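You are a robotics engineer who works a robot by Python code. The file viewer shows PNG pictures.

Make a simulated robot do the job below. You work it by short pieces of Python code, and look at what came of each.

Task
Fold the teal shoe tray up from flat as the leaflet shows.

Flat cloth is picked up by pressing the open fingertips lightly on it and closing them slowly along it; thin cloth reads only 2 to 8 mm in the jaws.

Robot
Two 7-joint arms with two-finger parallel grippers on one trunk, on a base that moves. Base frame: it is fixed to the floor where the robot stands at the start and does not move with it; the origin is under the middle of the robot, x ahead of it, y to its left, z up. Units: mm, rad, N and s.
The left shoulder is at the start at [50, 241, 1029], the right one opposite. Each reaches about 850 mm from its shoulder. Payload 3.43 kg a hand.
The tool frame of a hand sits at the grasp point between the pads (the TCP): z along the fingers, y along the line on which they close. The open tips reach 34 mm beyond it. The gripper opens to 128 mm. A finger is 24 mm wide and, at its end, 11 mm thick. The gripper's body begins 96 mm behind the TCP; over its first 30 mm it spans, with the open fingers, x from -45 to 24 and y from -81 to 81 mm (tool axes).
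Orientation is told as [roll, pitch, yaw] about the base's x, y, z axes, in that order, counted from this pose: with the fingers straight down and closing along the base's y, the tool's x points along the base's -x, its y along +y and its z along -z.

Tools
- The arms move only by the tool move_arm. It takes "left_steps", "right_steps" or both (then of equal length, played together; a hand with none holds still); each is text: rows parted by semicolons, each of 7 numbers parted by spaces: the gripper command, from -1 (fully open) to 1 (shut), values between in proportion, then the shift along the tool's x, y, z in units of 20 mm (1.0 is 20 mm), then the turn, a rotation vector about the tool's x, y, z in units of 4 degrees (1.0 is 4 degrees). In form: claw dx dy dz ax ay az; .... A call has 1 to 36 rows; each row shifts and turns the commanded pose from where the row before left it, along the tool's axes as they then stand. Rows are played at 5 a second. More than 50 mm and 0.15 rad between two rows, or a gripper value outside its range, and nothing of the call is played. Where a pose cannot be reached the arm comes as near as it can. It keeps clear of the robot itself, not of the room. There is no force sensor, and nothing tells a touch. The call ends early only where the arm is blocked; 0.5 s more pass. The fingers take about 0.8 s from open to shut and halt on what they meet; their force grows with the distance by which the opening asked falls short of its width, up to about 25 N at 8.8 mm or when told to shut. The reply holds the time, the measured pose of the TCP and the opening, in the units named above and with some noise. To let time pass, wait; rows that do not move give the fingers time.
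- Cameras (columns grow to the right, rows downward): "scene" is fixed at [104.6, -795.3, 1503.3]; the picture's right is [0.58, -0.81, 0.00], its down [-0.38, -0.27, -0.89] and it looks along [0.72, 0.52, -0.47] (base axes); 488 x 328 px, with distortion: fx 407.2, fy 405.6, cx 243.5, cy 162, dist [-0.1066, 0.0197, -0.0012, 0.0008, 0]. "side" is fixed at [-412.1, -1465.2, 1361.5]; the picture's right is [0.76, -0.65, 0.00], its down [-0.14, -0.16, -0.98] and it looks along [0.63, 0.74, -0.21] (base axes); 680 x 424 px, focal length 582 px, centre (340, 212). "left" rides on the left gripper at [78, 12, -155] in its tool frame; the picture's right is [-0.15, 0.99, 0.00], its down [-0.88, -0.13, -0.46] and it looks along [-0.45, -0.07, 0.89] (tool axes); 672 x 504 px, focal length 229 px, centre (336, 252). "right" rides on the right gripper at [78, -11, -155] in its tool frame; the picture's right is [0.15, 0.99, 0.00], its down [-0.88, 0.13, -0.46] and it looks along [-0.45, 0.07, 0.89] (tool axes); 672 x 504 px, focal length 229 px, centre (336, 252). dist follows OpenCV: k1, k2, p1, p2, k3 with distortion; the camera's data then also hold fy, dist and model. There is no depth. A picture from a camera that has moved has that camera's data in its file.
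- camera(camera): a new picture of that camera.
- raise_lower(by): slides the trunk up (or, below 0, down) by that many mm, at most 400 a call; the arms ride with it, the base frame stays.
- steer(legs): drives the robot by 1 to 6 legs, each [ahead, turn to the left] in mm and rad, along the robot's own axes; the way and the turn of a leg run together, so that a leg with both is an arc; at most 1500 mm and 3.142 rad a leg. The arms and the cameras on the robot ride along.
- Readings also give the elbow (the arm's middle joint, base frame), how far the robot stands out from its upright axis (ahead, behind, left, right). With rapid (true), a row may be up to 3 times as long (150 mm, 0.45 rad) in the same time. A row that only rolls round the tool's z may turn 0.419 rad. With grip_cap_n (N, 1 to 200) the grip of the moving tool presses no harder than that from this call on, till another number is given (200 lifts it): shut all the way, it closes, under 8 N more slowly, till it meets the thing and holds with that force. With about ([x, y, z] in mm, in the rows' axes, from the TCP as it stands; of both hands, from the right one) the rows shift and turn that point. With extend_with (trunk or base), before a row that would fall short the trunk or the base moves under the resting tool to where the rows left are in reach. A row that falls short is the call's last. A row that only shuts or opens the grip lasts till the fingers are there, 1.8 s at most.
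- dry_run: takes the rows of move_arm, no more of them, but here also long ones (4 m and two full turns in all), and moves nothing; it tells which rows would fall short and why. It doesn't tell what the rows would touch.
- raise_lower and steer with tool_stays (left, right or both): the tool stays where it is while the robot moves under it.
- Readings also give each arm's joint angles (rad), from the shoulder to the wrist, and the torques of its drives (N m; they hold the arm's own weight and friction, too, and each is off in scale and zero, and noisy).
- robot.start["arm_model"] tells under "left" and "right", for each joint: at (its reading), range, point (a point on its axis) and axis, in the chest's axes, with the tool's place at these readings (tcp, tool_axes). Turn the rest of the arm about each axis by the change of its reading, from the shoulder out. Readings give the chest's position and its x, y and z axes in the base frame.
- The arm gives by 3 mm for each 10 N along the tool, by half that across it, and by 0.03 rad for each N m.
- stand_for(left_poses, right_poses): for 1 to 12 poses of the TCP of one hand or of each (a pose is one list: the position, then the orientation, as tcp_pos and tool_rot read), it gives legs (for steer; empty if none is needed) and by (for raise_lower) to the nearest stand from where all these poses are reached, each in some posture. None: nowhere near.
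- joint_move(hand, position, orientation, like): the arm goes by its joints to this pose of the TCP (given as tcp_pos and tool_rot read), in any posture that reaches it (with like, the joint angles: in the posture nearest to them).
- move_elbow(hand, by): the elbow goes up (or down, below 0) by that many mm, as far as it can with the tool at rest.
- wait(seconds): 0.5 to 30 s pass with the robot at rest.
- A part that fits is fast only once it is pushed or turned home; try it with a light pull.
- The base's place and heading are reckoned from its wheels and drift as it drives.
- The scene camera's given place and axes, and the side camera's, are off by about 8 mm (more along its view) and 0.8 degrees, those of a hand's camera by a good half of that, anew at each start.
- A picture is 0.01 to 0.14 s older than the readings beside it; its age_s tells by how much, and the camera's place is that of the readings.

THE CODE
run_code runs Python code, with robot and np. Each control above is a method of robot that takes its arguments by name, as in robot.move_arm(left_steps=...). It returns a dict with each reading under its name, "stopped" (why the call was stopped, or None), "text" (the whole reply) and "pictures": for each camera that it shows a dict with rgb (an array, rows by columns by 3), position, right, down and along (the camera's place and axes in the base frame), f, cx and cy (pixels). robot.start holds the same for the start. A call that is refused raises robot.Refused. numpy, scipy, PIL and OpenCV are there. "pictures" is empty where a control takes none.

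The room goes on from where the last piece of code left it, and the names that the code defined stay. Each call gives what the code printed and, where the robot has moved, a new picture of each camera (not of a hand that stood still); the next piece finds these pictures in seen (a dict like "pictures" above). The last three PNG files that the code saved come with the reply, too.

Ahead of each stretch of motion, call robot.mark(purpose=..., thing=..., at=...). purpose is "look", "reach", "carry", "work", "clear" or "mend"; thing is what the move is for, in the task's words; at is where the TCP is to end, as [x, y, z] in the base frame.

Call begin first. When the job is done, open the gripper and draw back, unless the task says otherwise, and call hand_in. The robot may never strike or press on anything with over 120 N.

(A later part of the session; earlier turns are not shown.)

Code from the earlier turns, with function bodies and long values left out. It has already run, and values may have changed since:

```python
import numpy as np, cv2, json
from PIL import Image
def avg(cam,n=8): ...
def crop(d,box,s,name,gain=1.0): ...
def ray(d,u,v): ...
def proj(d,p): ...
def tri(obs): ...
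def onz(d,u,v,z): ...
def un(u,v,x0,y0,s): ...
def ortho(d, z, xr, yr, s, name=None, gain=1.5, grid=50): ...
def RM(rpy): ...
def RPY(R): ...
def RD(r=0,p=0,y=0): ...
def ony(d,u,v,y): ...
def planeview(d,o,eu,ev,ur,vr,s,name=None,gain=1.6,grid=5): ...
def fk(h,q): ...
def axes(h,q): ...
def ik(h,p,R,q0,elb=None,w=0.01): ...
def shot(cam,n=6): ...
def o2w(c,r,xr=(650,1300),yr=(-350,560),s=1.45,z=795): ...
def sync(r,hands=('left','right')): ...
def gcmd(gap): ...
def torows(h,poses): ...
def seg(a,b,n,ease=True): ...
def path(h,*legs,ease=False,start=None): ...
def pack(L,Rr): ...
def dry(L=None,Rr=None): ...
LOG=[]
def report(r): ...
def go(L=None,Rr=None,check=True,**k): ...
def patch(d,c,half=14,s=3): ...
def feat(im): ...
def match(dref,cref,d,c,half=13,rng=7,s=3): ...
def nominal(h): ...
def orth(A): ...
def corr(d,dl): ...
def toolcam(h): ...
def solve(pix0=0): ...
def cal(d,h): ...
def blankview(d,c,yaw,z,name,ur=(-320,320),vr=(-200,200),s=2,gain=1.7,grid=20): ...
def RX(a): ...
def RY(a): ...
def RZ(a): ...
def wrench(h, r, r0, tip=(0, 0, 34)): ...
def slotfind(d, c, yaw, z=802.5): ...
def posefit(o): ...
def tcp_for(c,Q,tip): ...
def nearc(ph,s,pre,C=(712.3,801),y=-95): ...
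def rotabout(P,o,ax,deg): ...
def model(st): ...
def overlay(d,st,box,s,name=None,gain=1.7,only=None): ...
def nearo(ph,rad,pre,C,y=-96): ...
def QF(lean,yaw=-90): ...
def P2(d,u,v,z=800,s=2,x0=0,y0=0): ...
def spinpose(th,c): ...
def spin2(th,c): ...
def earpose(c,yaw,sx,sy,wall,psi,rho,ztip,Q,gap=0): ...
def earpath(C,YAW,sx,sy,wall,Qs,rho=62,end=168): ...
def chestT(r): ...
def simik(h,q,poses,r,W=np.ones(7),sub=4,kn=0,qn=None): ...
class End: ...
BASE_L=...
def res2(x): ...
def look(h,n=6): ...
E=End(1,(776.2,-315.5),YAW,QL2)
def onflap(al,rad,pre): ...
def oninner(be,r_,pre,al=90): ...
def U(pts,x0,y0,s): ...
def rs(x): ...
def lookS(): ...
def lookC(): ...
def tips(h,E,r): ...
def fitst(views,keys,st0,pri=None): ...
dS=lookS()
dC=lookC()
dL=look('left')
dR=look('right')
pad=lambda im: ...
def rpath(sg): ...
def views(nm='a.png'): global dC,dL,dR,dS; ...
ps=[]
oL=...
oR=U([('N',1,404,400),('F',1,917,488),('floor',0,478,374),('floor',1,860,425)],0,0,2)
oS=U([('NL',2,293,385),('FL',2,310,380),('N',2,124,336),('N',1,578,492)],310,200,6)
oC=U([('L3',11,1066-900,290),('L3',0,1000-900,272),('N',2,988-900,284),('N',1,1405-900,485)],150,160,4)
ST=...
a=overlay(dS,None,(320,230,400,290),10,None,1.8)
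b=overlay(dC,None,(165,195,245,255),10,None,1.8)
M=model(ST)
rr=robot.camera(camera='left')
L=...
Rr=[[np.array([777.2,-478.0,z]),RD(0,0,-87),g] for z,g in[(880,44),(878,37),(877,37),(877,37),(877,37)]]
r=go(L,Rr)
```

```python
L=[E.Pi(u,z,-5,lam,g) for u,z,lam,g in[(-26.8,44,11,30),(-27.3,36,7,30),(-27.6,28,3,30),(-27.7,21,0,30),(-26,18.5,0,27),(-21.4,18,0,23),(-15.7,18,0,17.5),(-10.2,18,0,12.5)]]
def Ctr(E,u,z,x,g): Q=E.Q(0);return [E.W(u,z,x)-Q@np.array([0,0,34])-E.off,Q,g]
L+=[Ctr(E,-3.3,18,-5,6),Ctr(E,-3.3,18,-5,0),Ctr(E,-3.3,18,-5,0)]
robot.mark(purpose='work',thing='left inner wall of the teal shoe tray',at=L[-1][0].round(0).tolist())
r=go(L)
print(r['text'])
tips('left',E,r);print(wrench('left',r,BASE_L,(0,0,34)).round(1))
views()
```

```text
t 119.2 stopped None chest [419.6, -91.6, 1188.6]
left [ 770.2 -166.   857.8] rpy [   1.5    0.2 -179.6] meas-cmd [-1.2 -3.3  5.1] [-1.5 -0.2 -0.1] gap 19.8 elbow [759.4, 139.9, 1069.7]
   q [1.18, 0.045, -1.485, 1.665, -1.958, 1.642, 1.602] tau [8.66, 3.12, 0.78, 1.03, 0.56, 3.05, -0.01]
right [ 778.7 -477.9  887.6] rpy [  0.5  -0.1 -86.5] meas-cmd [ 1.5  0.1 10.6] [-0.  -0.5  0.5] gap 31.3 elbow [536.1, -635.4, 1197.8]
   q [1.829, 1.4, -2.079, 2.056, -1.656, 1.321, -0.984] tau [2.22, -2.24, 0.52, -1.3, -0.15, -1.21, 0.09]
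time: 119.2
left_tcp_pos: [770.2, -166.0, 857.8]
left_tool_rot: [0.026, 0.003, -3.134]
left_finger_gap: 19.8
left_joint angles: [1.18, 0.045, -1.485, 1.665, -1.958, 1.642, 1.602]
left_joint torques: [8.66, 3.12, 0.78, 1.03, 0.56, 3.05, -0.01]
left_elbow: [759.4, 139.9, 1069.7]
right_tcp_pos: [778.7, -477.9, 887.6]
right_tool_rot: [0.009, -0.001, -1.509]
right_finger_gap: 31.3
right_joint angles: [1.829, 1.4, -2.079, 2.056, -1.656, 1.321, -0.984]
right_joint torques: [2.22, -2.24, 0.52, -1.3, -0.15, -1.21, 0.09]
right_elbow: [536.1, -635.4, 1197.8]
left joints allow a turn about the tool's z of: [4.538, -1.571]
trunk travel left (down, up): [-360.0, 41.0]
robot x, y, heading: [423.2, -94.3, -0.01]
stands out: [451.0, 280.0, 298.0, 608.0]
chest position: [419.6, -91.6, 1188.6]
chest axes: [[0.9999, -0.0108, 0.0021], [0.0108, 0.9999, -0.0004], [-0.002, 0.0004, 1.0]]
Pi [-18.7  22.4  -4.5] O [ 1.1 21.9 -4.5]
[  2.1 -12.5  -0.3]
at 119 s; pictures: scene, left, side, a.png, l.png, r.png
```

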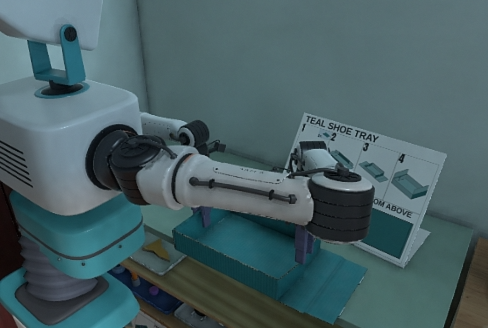

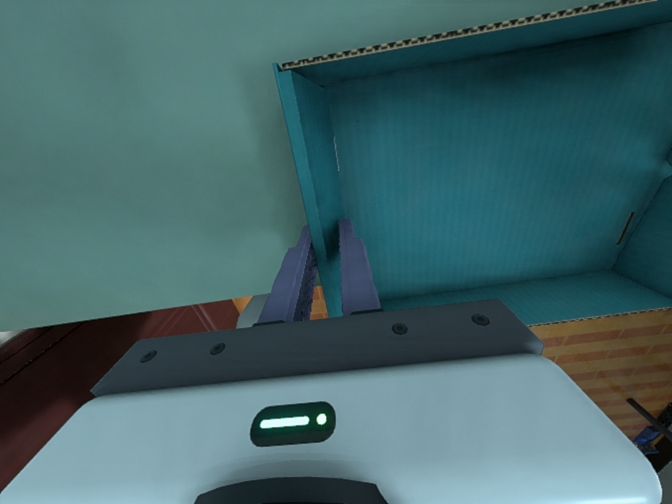

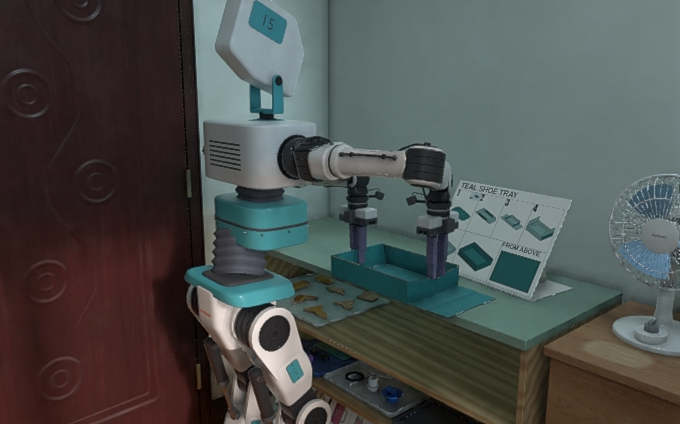

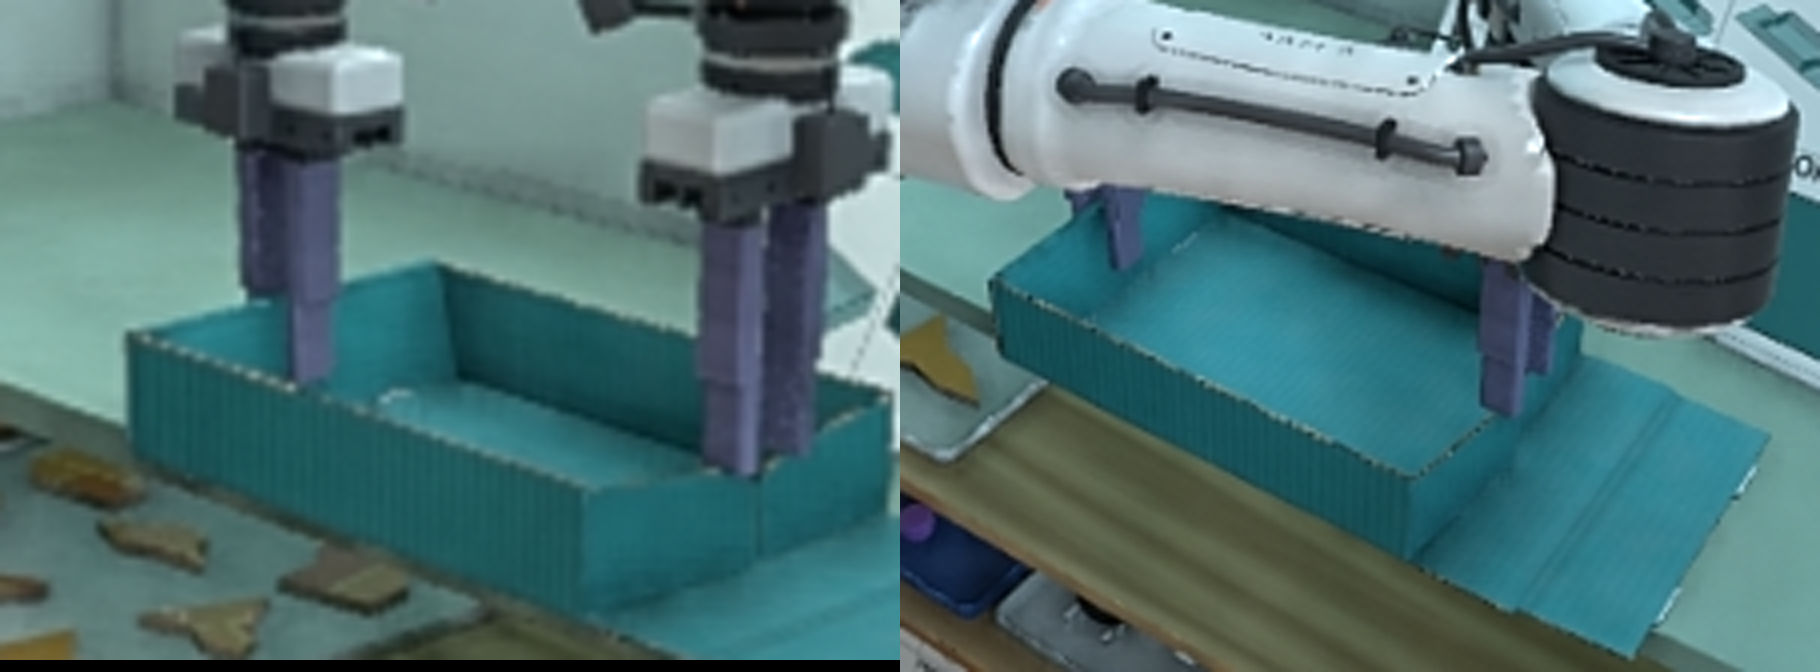

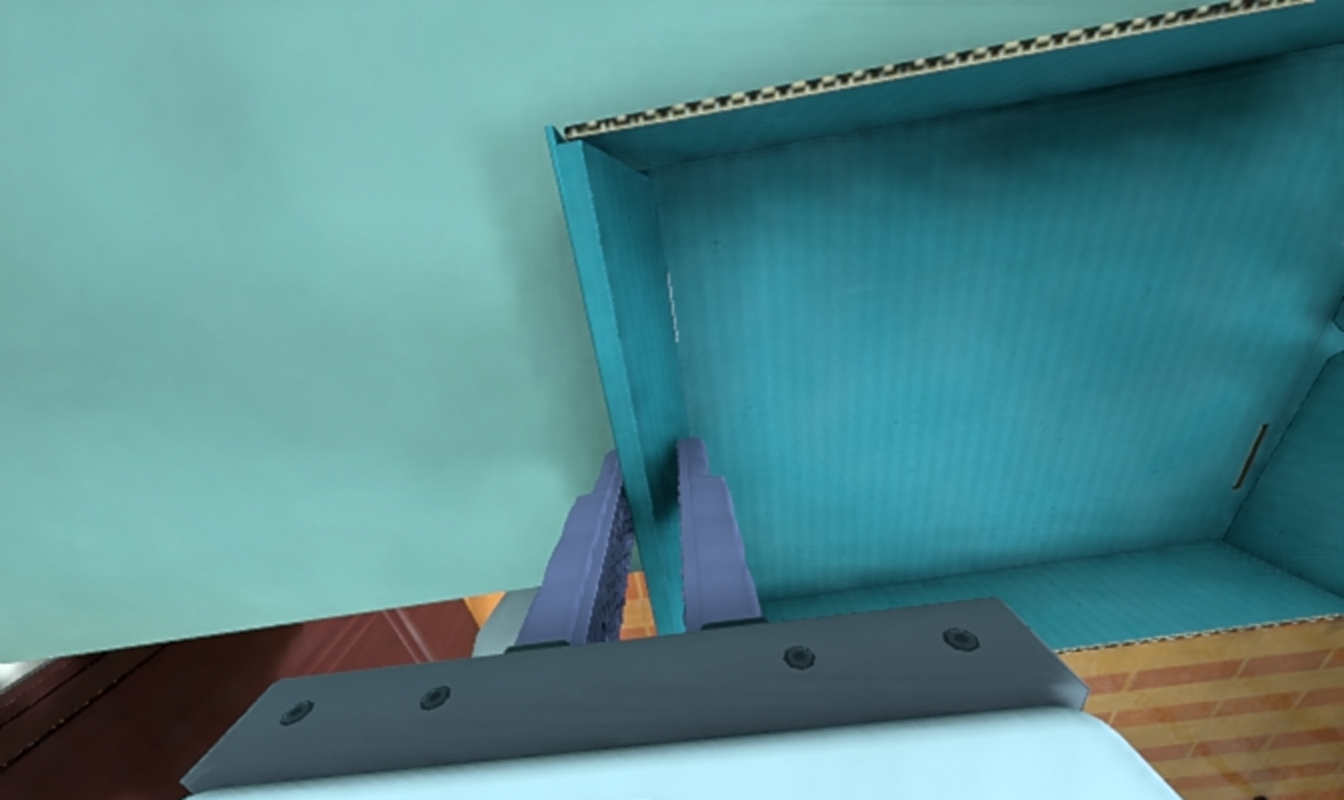

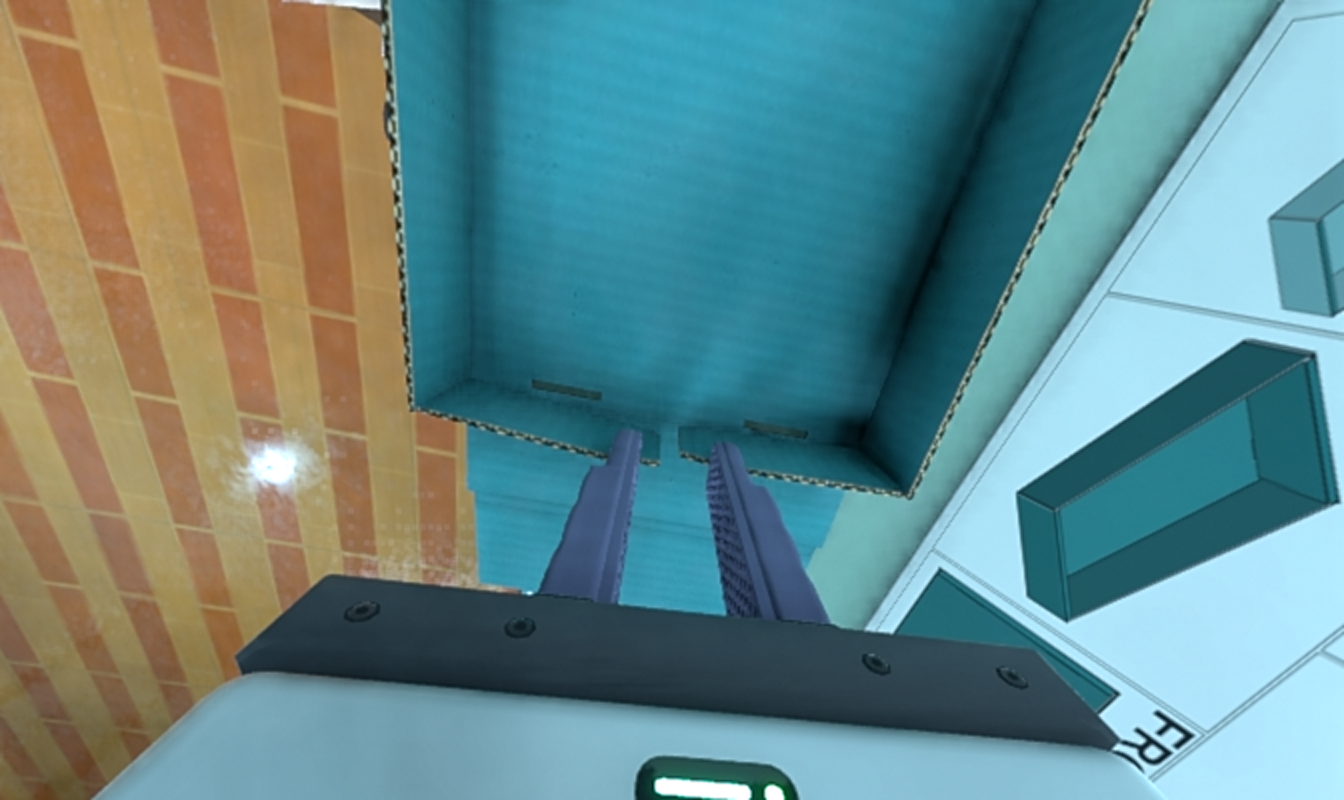

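```python
dL=look('left',12)
oL=U([('F',2,566,133),('L1',2,550,127),('L3',1,579,142),('L3',2,650,176),('L3',4,668,272),('L3',5,677,341),('floor',0,1225,540)],0,0,2)
ST2=fitst([(dL,oL,1.0)],['x','y','F','L1','L2','L3'],dict(ST,N=90,F=90,NL=90,FL=90,L1=89,L2=85,L3=80))
a=overlay(dL,None,(260,50,370,260),6,None,1.8);b=overlay(dL,ST2,(260,50,370,260),6,None,1.8)
Image.fromarray(np.hstack([a,b])).save('l.png')
M=model(ST2)
print([E.loc(p+[0,0,2.1]).round(1).tolist() for p in M['L3'][[0,2,4]]])
```

```text
cost 4.6 {'x': 775.6, 'y': -315.8, 'F': 90.6, 'L1': 88.9, 'L2': 96.0, 'L3': 67.6}
[[-5.7, 62.9, -106.9], [-23.4, 5.7, 102.2], [-24.7, 1.9, 72.2]]
at 119 s; pictures: l.png
```

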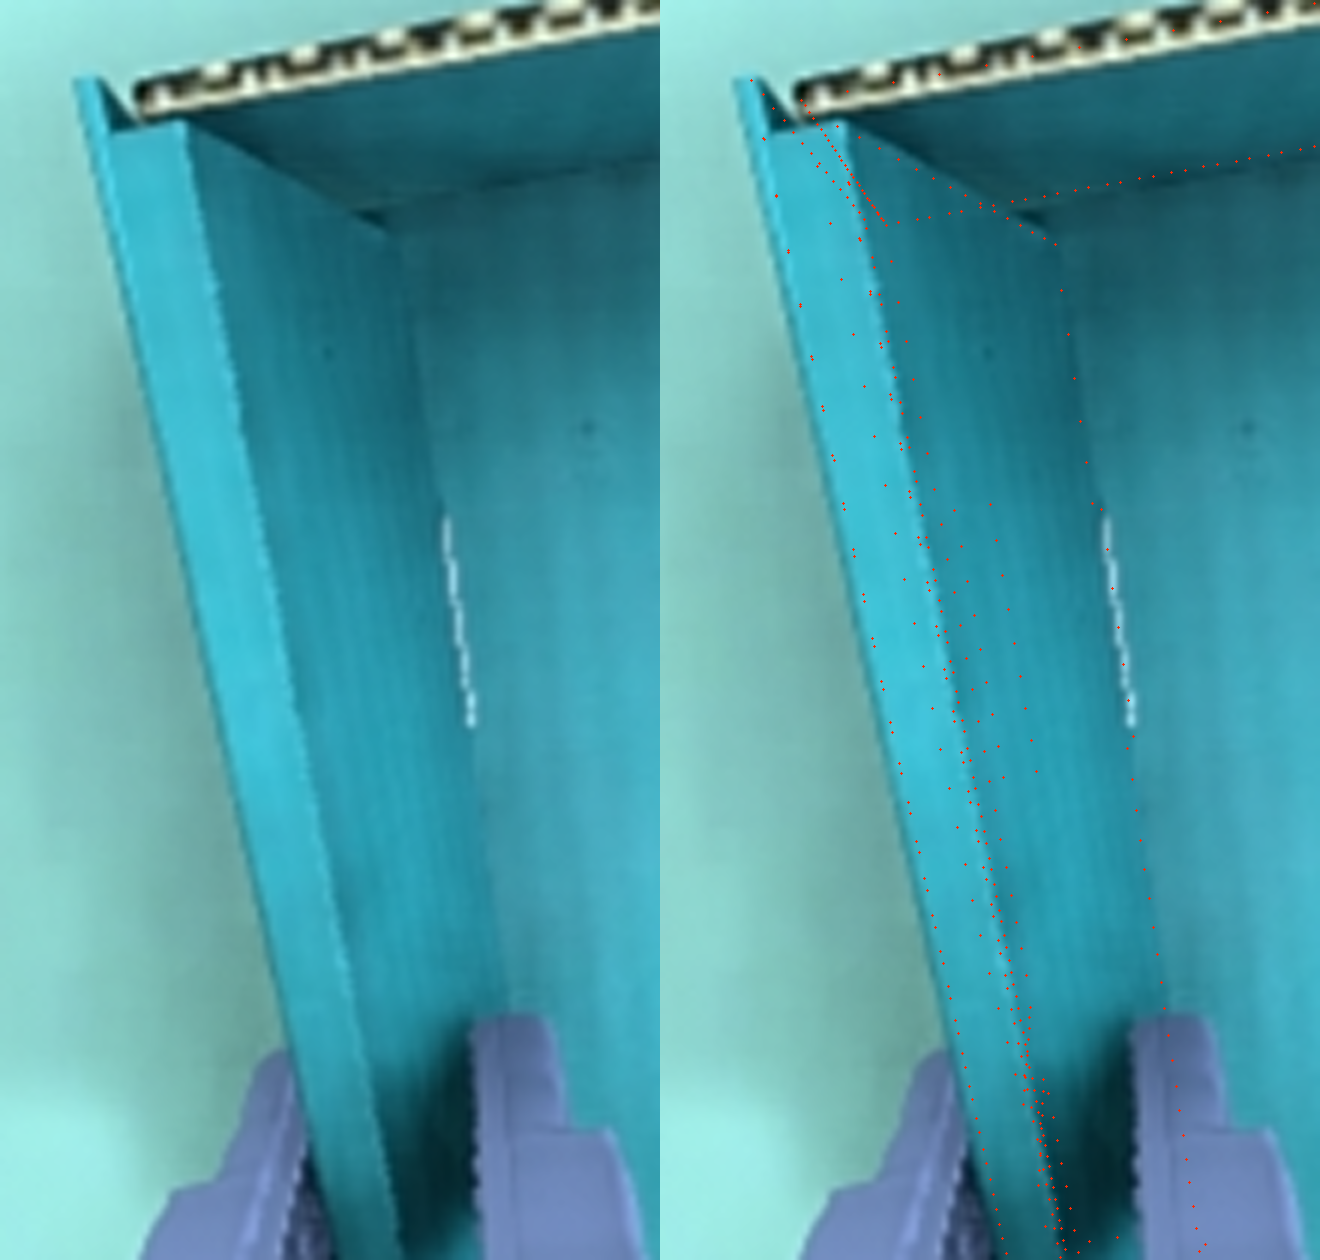

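```python
def Ctr(E,u,z,x,g,lam=0): Q=E.Q(lam);return [E.W(u,z,x)-Q@np.array([0,0,34])-E.off,Q,g]
L=[Ctr(E,-8.5,21.5,-5,26),E.Pi(-22.5,20,-5,-1.5,29),E.Pi(-24.8,13.5,-5,-4,32),E.Pi(-26.5,7.5,-5,-6,35),E.Pi(-26.5,7,-5,-6,35),
   Ctr(E,-7.5,8.5,-5,22,-6),Ctr(E,-4,7.5,-5,8,-6),Ctr(E,-1.2,6.5,-5,0,-6),Ctr(E,-1.0,6.5,-5,0,-6),Ctr(E,-1.0,6.5,-5,0,-6)]
robot.mark(purpose='work',thing='left inner wall of the teal shoe tray (tabs to the slots)',at=L[-1][0].round(0).tolist())
r=go(L)
tips('left',E,r);print(wrench('left',r,BASE_L,(0,0,34)).round(1))
views()
overlay(dL,None,(260,30,370,260),5,'z.png',1.8)
```

```text
t 122.0 stopped None chest [418.7, -91.3, 1188.1]
left [ 770.4 -160.9  845.5] rpy [  -4.5    0.2 -179.5] meas-cmd [-1.1  3.   4.5] [-1.5 -0.2  0. ] gap 11.6 elbow [760.7, 120.0, 1077.1]
   q [1.187, -0.017, -1.532, 1.58, -1.953, 1.695, 1.604] tau [9.08, -2.46, 3.63, 2.09, 0.0, 0.05, 0.07]
right [ 778.6 -477.8  888.9] rpy [  0.7  -0.3 -86.9] meas-cmd [ 1.4  0.2 11.9] [-0.3 -0.8  0.1] gap 31.8 elbow [536.1, -635.4, 1197.8]
   q [1.827, 1.4, -2.079, 2.058, -1.662, 1.318, -0.976] tau [2.06, -2.26, 0.43, -0.68, 0.13, -0.94, 0.06]
Pi [-6.   9.5 -4.2] O [ 5.6 10.4 -4.2]
[ 0.4 -1.1 -1.7]
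at 122 s; pictures: scene, left, side, l.png, r.png, z.png
```

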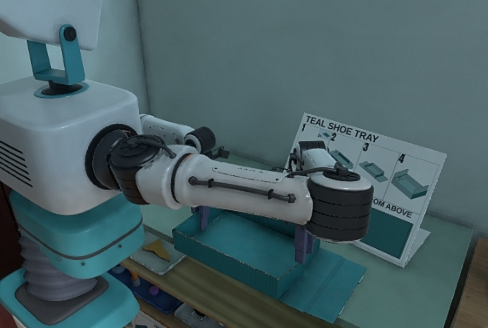

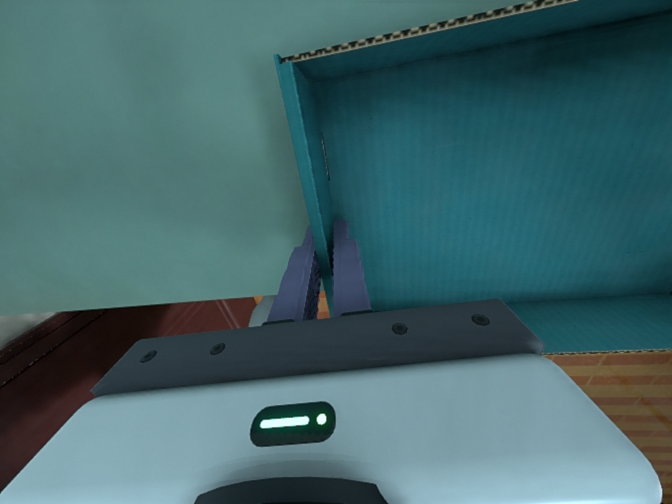

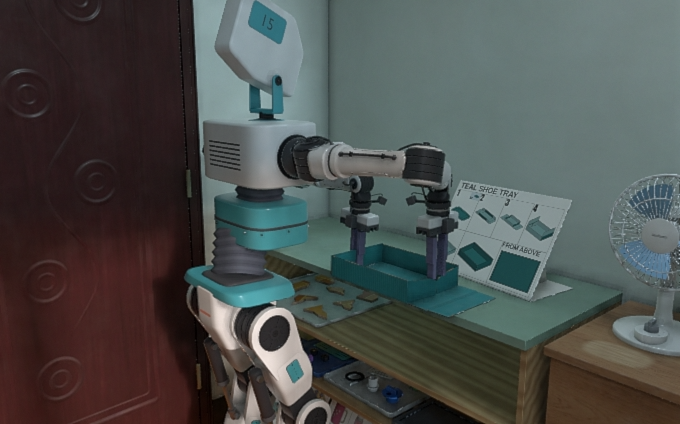

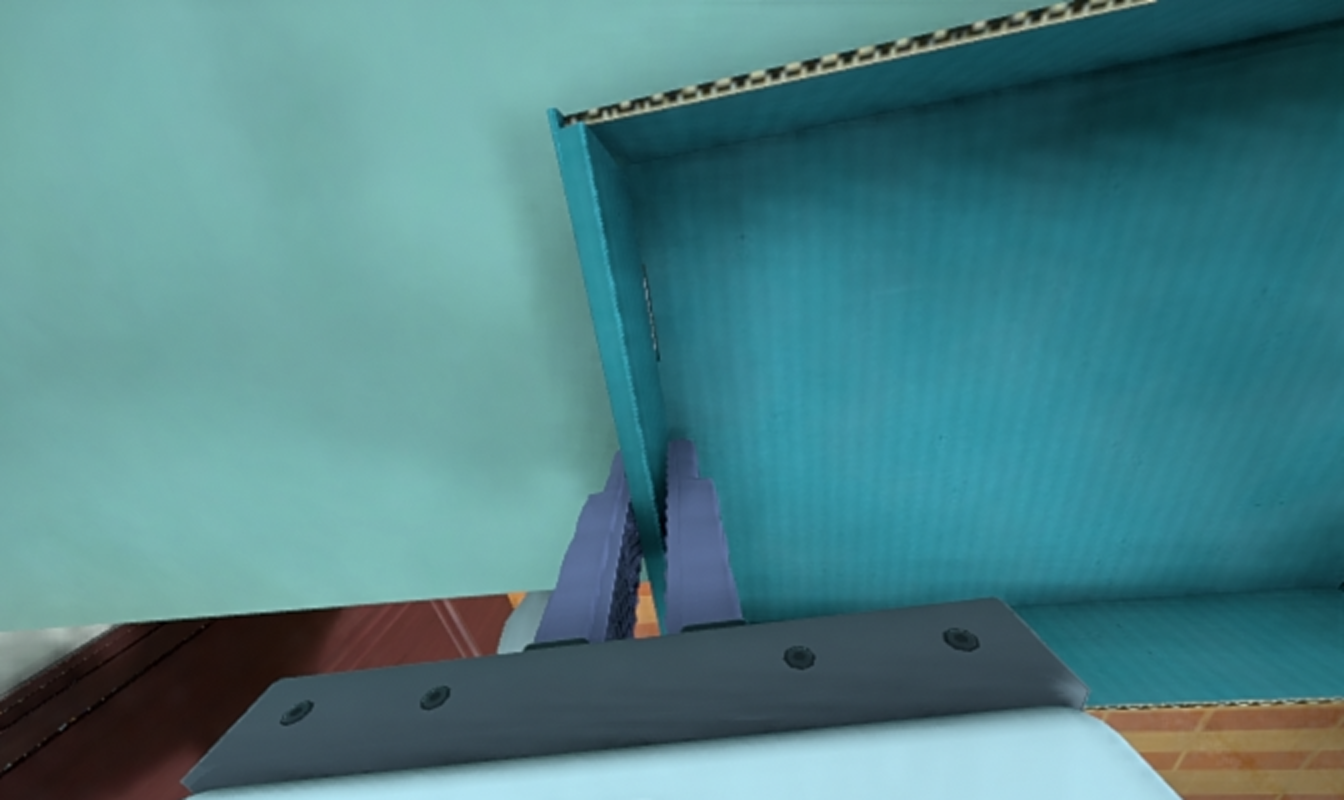

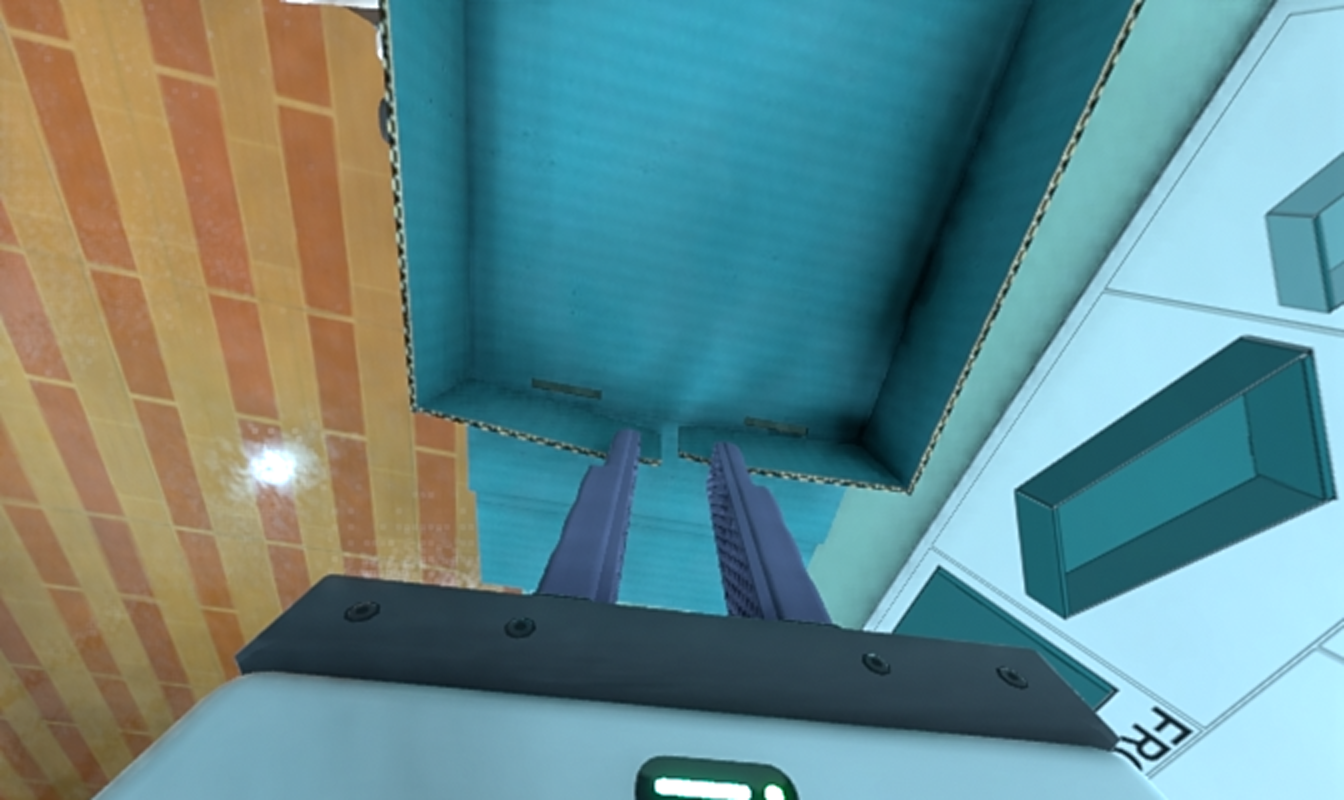

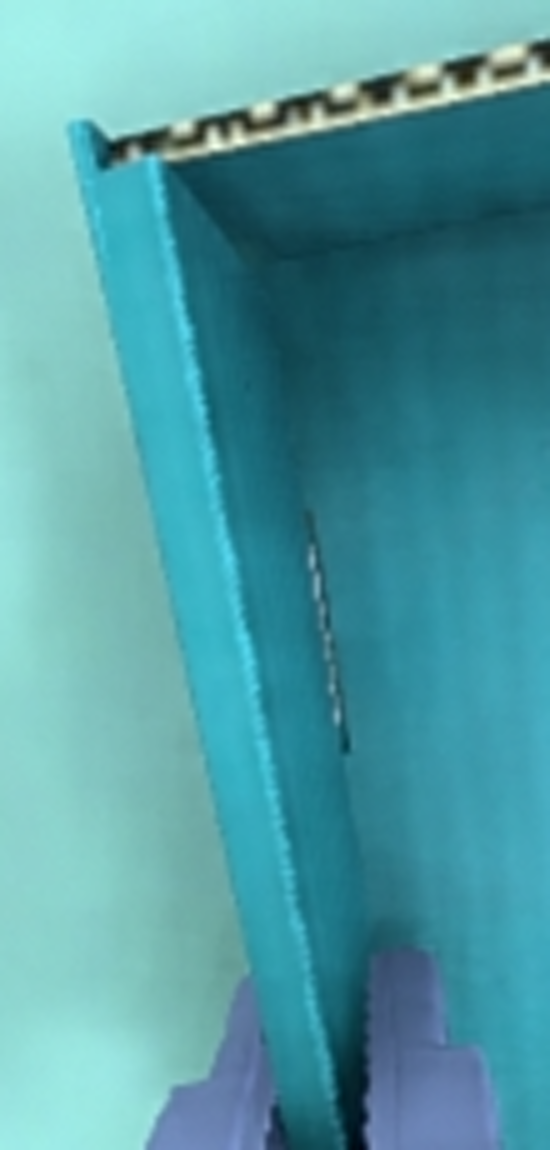

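```python
L=[Ctr(E,u,z,-5,0,lam) for u,z,lam in[(-1.2,2,-5.5),(-1.5,-3,-4.5),(-1.8,-8,-3.5),(-2,-13,-3),(-2,-13,-3)]]
robot.mark(purpose='work',thing='left inner wall of the teal shoe tray (press tabs home)',at=[770,-161,841])
r=go(L)
tips('left',E,r);print(wrench('left',r,BASE_L,(0,0,34)).round(1))
dL0=dL
dL=look('left',12);dS=lookS();dC=lookC()
Image.fromarray(np.hstack([overlay(dL0,None,(260,30,370,260),5,None,1.8),overlay(dL,None,(260,30,370,260),5,None,1.8)])).save('z.png')
a=overlay(dS,None,(320,230,400,290),10,None,1.8);b=overlay(dC,None,(165,195,245,255),10,None,1.8)
Image.fromarray(np.hstack([a,b])).save('b.png')
```

```text
t 123.1 stopped None chest [416.8, -91.2, 1189.0]
left [ 770.3 -162.   837. ] rpy [  -1.1    0.6 -179.3] meas-cmd [-1.2  1.1 15.3] [-1.8 -0.6  0.1] gap 9.4 elbow [757.9, 131.7, 1067.0]
   q [1.162, 0.024, -1.534, 1.62, -1.984, 1.637, 1.599] tau [2.59, -1.04, -2.5, -1.37, -0.22, -0.86, -0.02]
right [ 780.1 -477.6  888.2] rpy [  1.   -0.2 -87. ] meas-cmd [ 2.9  0.4 11.2] [-0.1 -1.  -0. ] gap 36.7 elbow [535.7, -638.1, 1197.0]
   q [1.826, 1.395, -2.079, 2.054, -1.662, 1.312, -0.974] tau [1.24, -1.69, -0.82, -0.48, 0.53, 0.0, -0.05]
Pi [-8.   1.2 -4.1] O [ 1.4  1.4 -4.1]
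[-0.7  1.7 22.8]
at 123 s; pictures: scene, right, left, side, z.png, b.png
```

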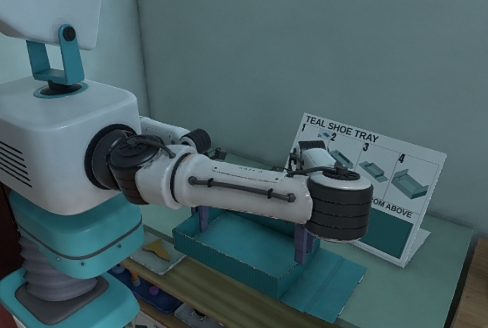

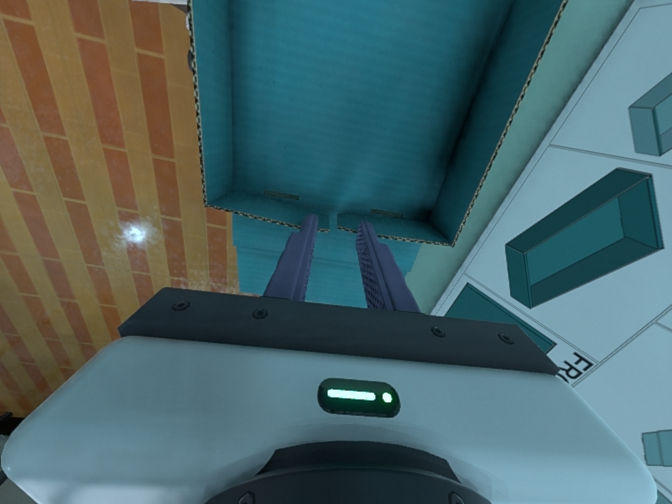

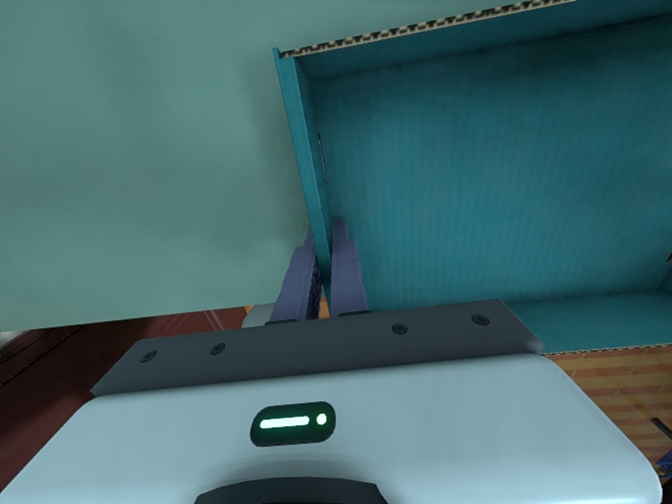

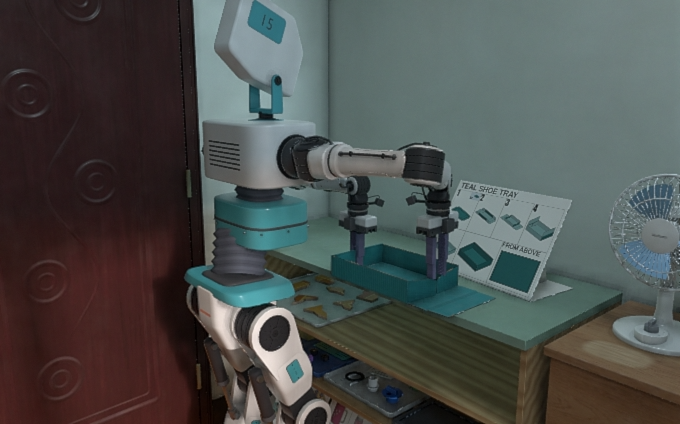

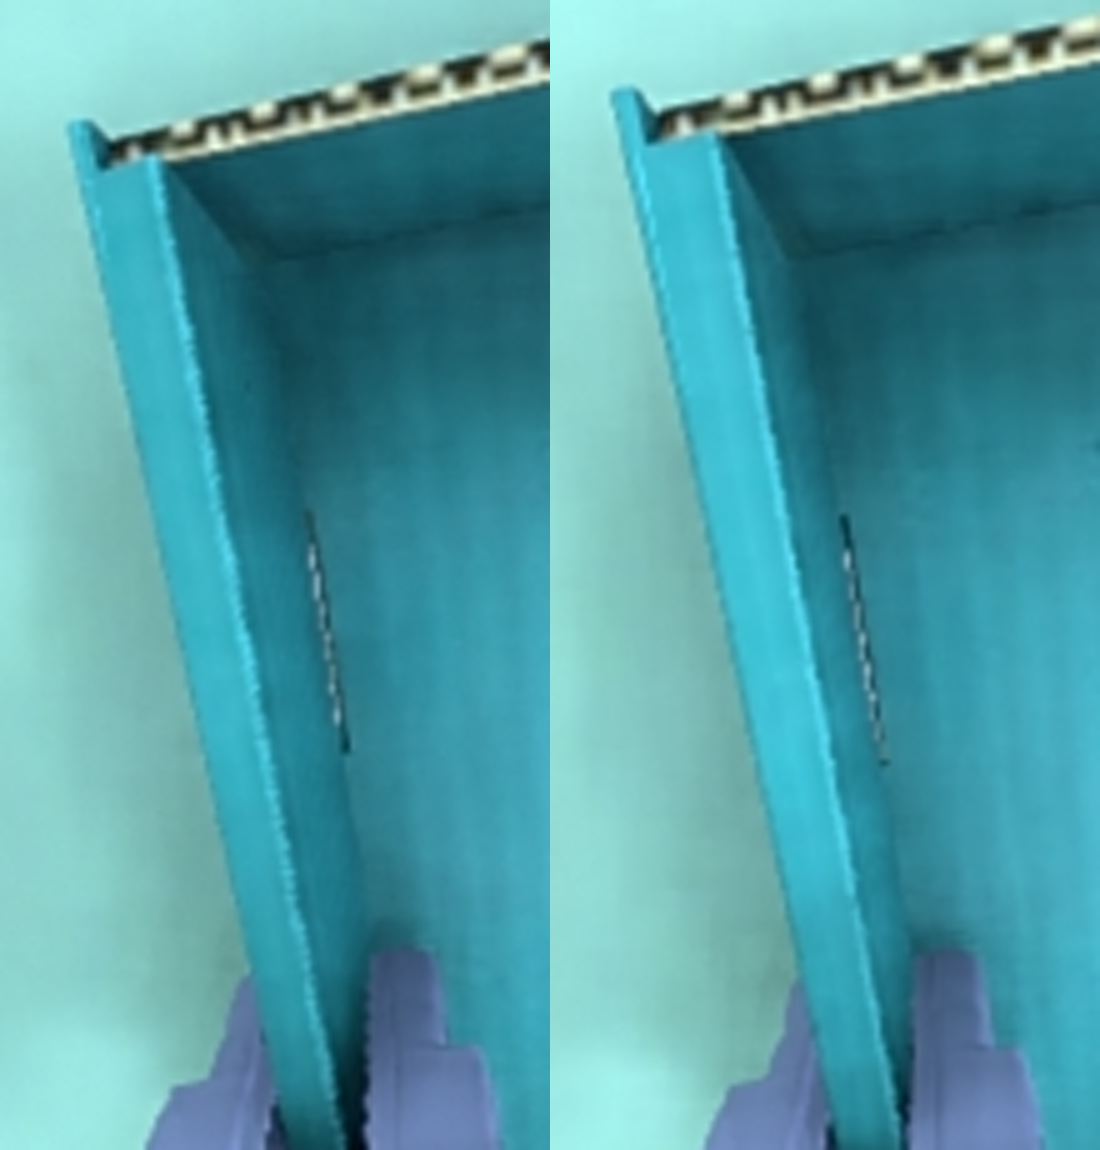

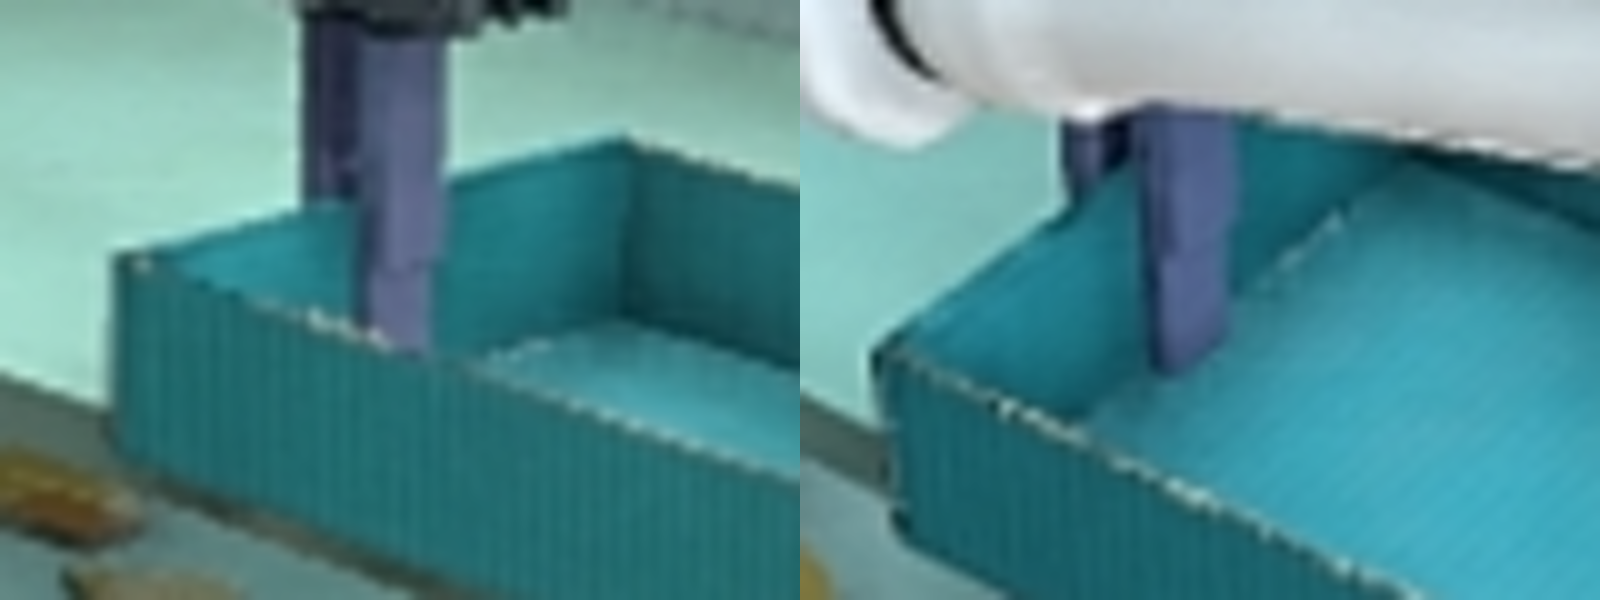

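```python
L=[Ctr(E,-3,-4,-5,26,-2),Ctr(E,-3.3,3,-5,32,-1),Ctr(E,-3.3,14,-5,32,0),Ctr(E,-3.3,36,-5,32,0),Ctr(E,-3.3,58,-5,32,0),Ctr(E,-7,72,-5,32,0),Ctr(E,-20,75,-5,32,0),Ctr(E,-31,72,-5,32,0)]
robot.mark(purpose='reach',thing='top of the left end wall of the teal shoe tray',at=L[-1][0].round(0).tolist())
r=go(L)
tips('left',E,r)
dL=look('left',12);dS=lookS();dC=lookC()
overlay(dL,None,(230,60,400,320),5,'z.png',1.8)
a=overlay(dS,None,(320,230,400,290),10,None,1.8);b=overlay(dC,None,(165,195,245,255),10,None,1.8)
Image.fromarray(np.hstack([a,b])).save('b.png')
```

```text
t 125.8 stopped None chest [419.4, -90.9, 1188.5]
left [ 769.4 -189.4  906.5] rpy [  -0.1    0.2 -179.4] meas-cmd [-2.3  1.  -0.2] [ 0.1 -0.2  0.1] gap 31.8 elbow [768.6, 107.9, 1100.1]
   q [1.271, -0.061, -1.429, 1.597, -1.869, 1.735, 1.634] tau [12.3, -2.49, 6.13, 1.93, -0.08, 0.01, 0.01]
right [ 780.2 -477.7  888.1] rpy [  0.8   0.  -87. ] meas-cmd [ 3.   0.3 11.1] [ 0.  -0.8 -0. ] gap 36.4 elbow [535.4, -634.6, 1198.6]
   q [1.827, 1.398, -2.077, 2.056, -1.658, 1.316, -0.974] tau [1.57, -1.86, -0.38, -0.97, 0.04, -0.21, -0.02]
Pi [-47.2  70.8  -5.5] O [-15.4  70.8  -5.5]
at 126 s; pictures: scene, left, side, z.png, b.png
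```

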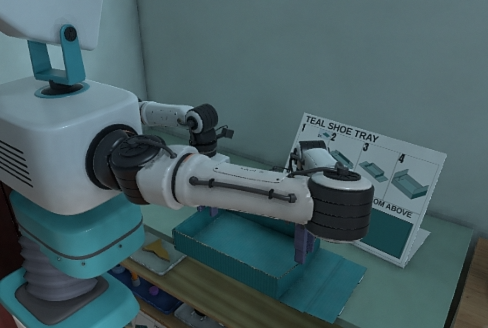

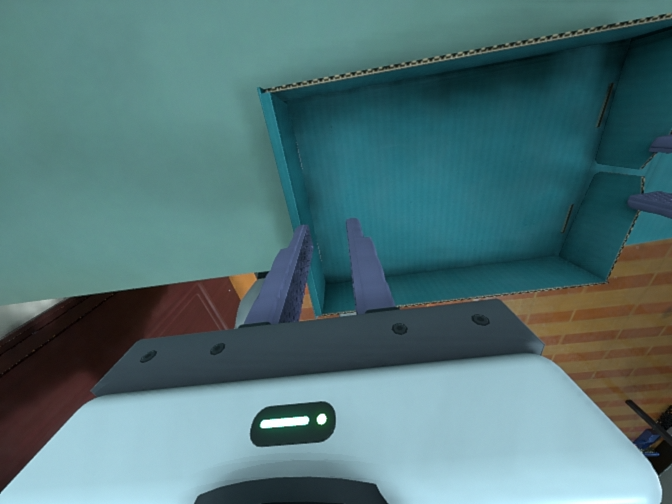

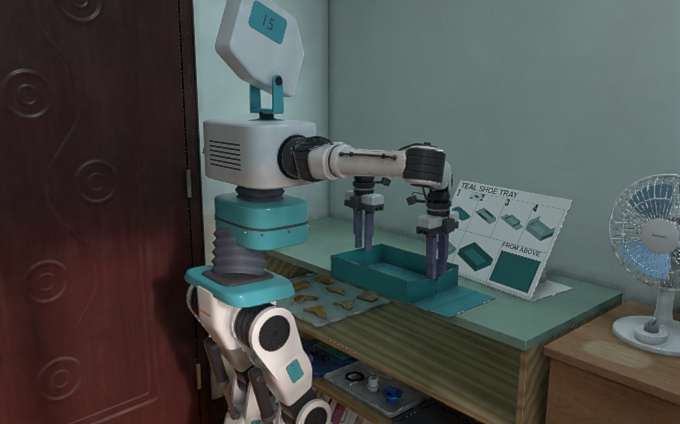

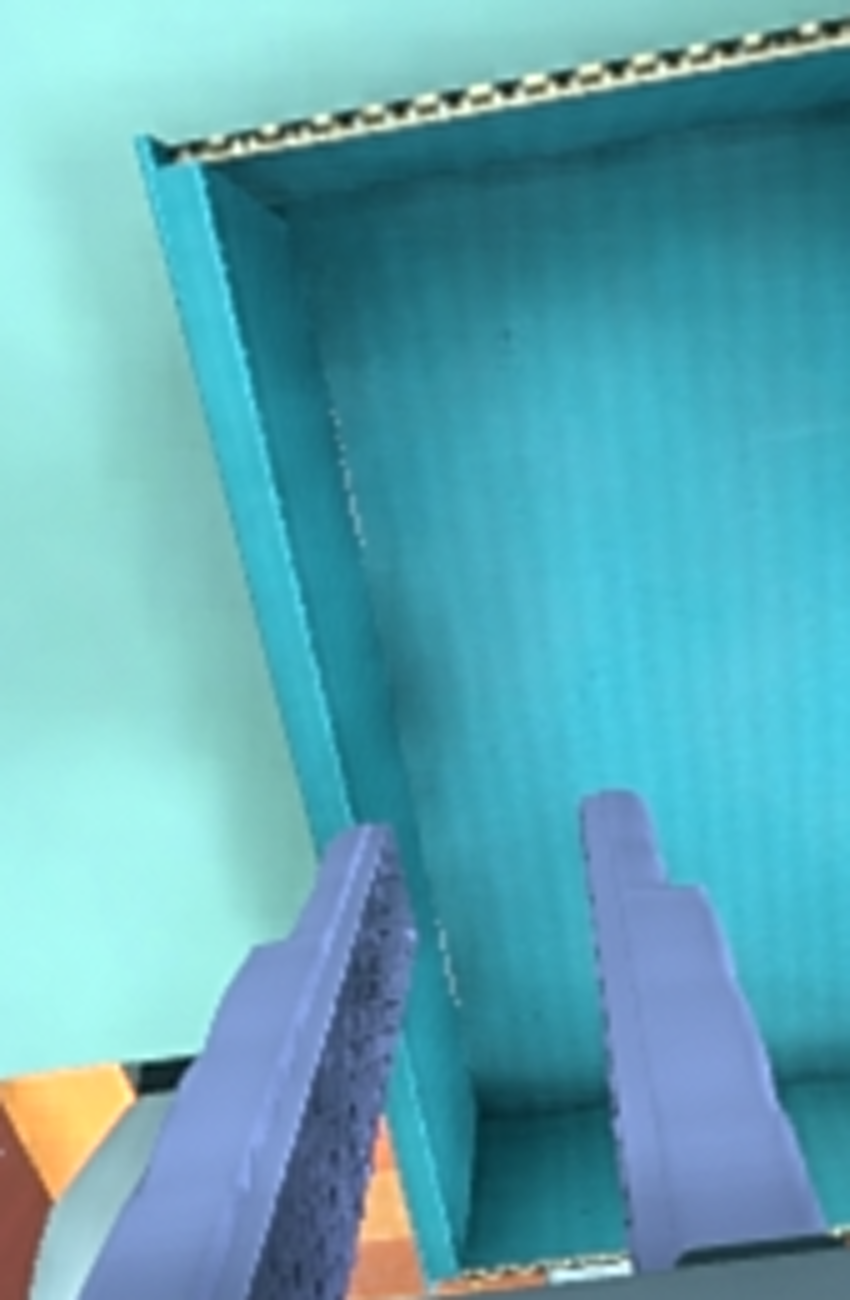

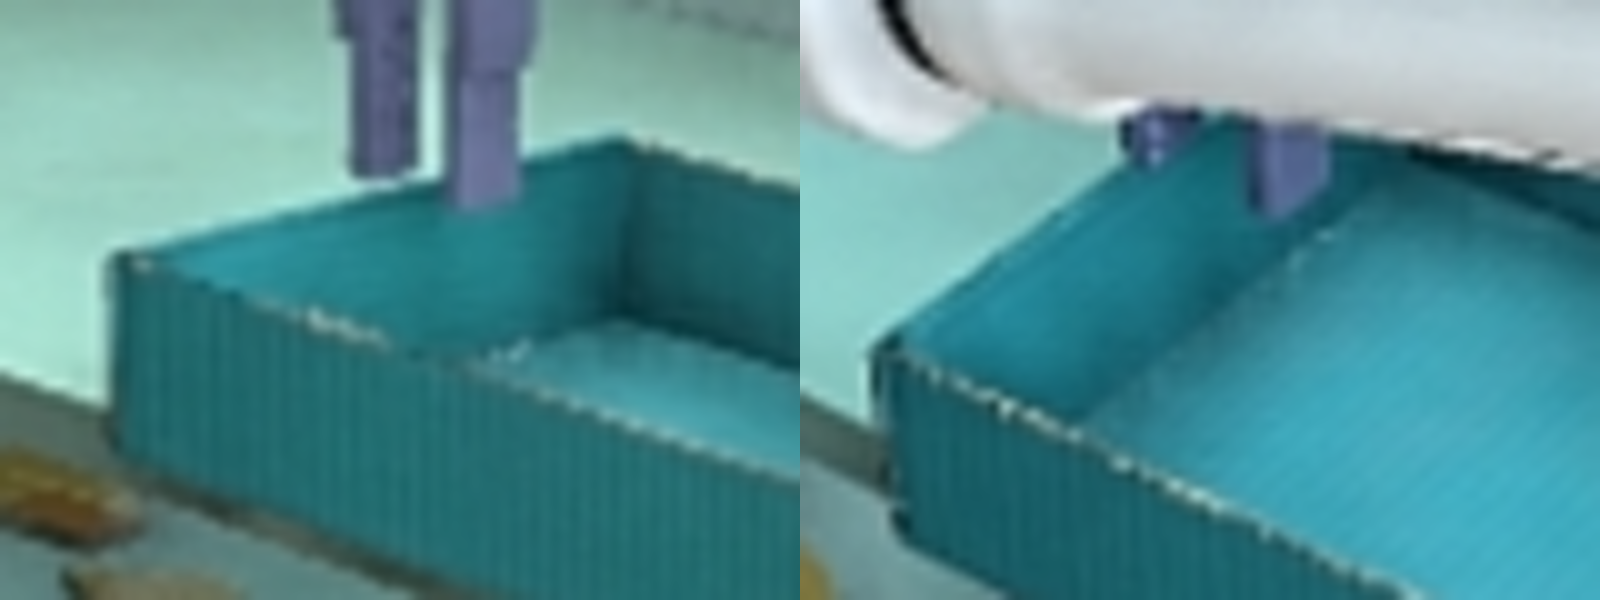

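```python
L=[Ctr(E,-30.5,z,-3,32,0) for z in(65,59,53,48,48)]
robot.mark(purpose='work',thing='top of the left inner wall (press tabs home)',at=[771,-189,899])
r=go(L)
tips('left',E,r);print(wrench('left',r,LOG[-2][0],(0,-20,34)).round(1))
dL0=dL
dL=look('left',12);dS=lookS();dC=lookC()
Image.fromarray(np.hstack([overlay(dL0,None,(240,70,370,320),5,None,1.8),overlay(dL,None,(240,70,370,320),5,None,1.8)])).save('z.png')
a=overlay(dS,None,(320,230,400,290),10,None,1.8);b=overlay(dC,None,(165,195,245,255),10,None,1.8)
Image.fromarray(np.hstack([a,b])).save('b.png')
```

```text
t 126.9 stopped None chest [419.2, -91.3, 1188.4]
left [ 772.4 -192.2  885.1] rpy [   0.2    0.2 -179.4] meas-cmd [-1.3 -2.4  2.4] [-0.2 -0.2  0.1] gap 30.9 elbow [763.0, 109.4, 1090.7]
   q [1.241, -0.059, -1.463, 1.576, -1.904, 1.691, 1.616] tau [9.58, 0.92, 3.1, 1.66, 0.18, 1.48, 0.1]
right [ 780.2 -477.8  888.1] rpy [  0.9   0.  -87. ] meas-cmd [ 3.   0.2 11.1] [ 0.  -0.9 -0. ] gap 36.4 elbow [535.4, -634.6, 1198.6]
   q [1.827, 1.398, -2.077, 2.056, -1.658, 1.316, -0.974] tau [0.92, -1.5, -0.54, -1.53, -0.05, -0.18, -0.03]
Pi [-49.7  49.4  -2.5] O [-18.8  49.4  -2.6]
[ 1.  -5.9  6.2]
at 127 s; pictures: scene, left, side, z.png, b.png
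```

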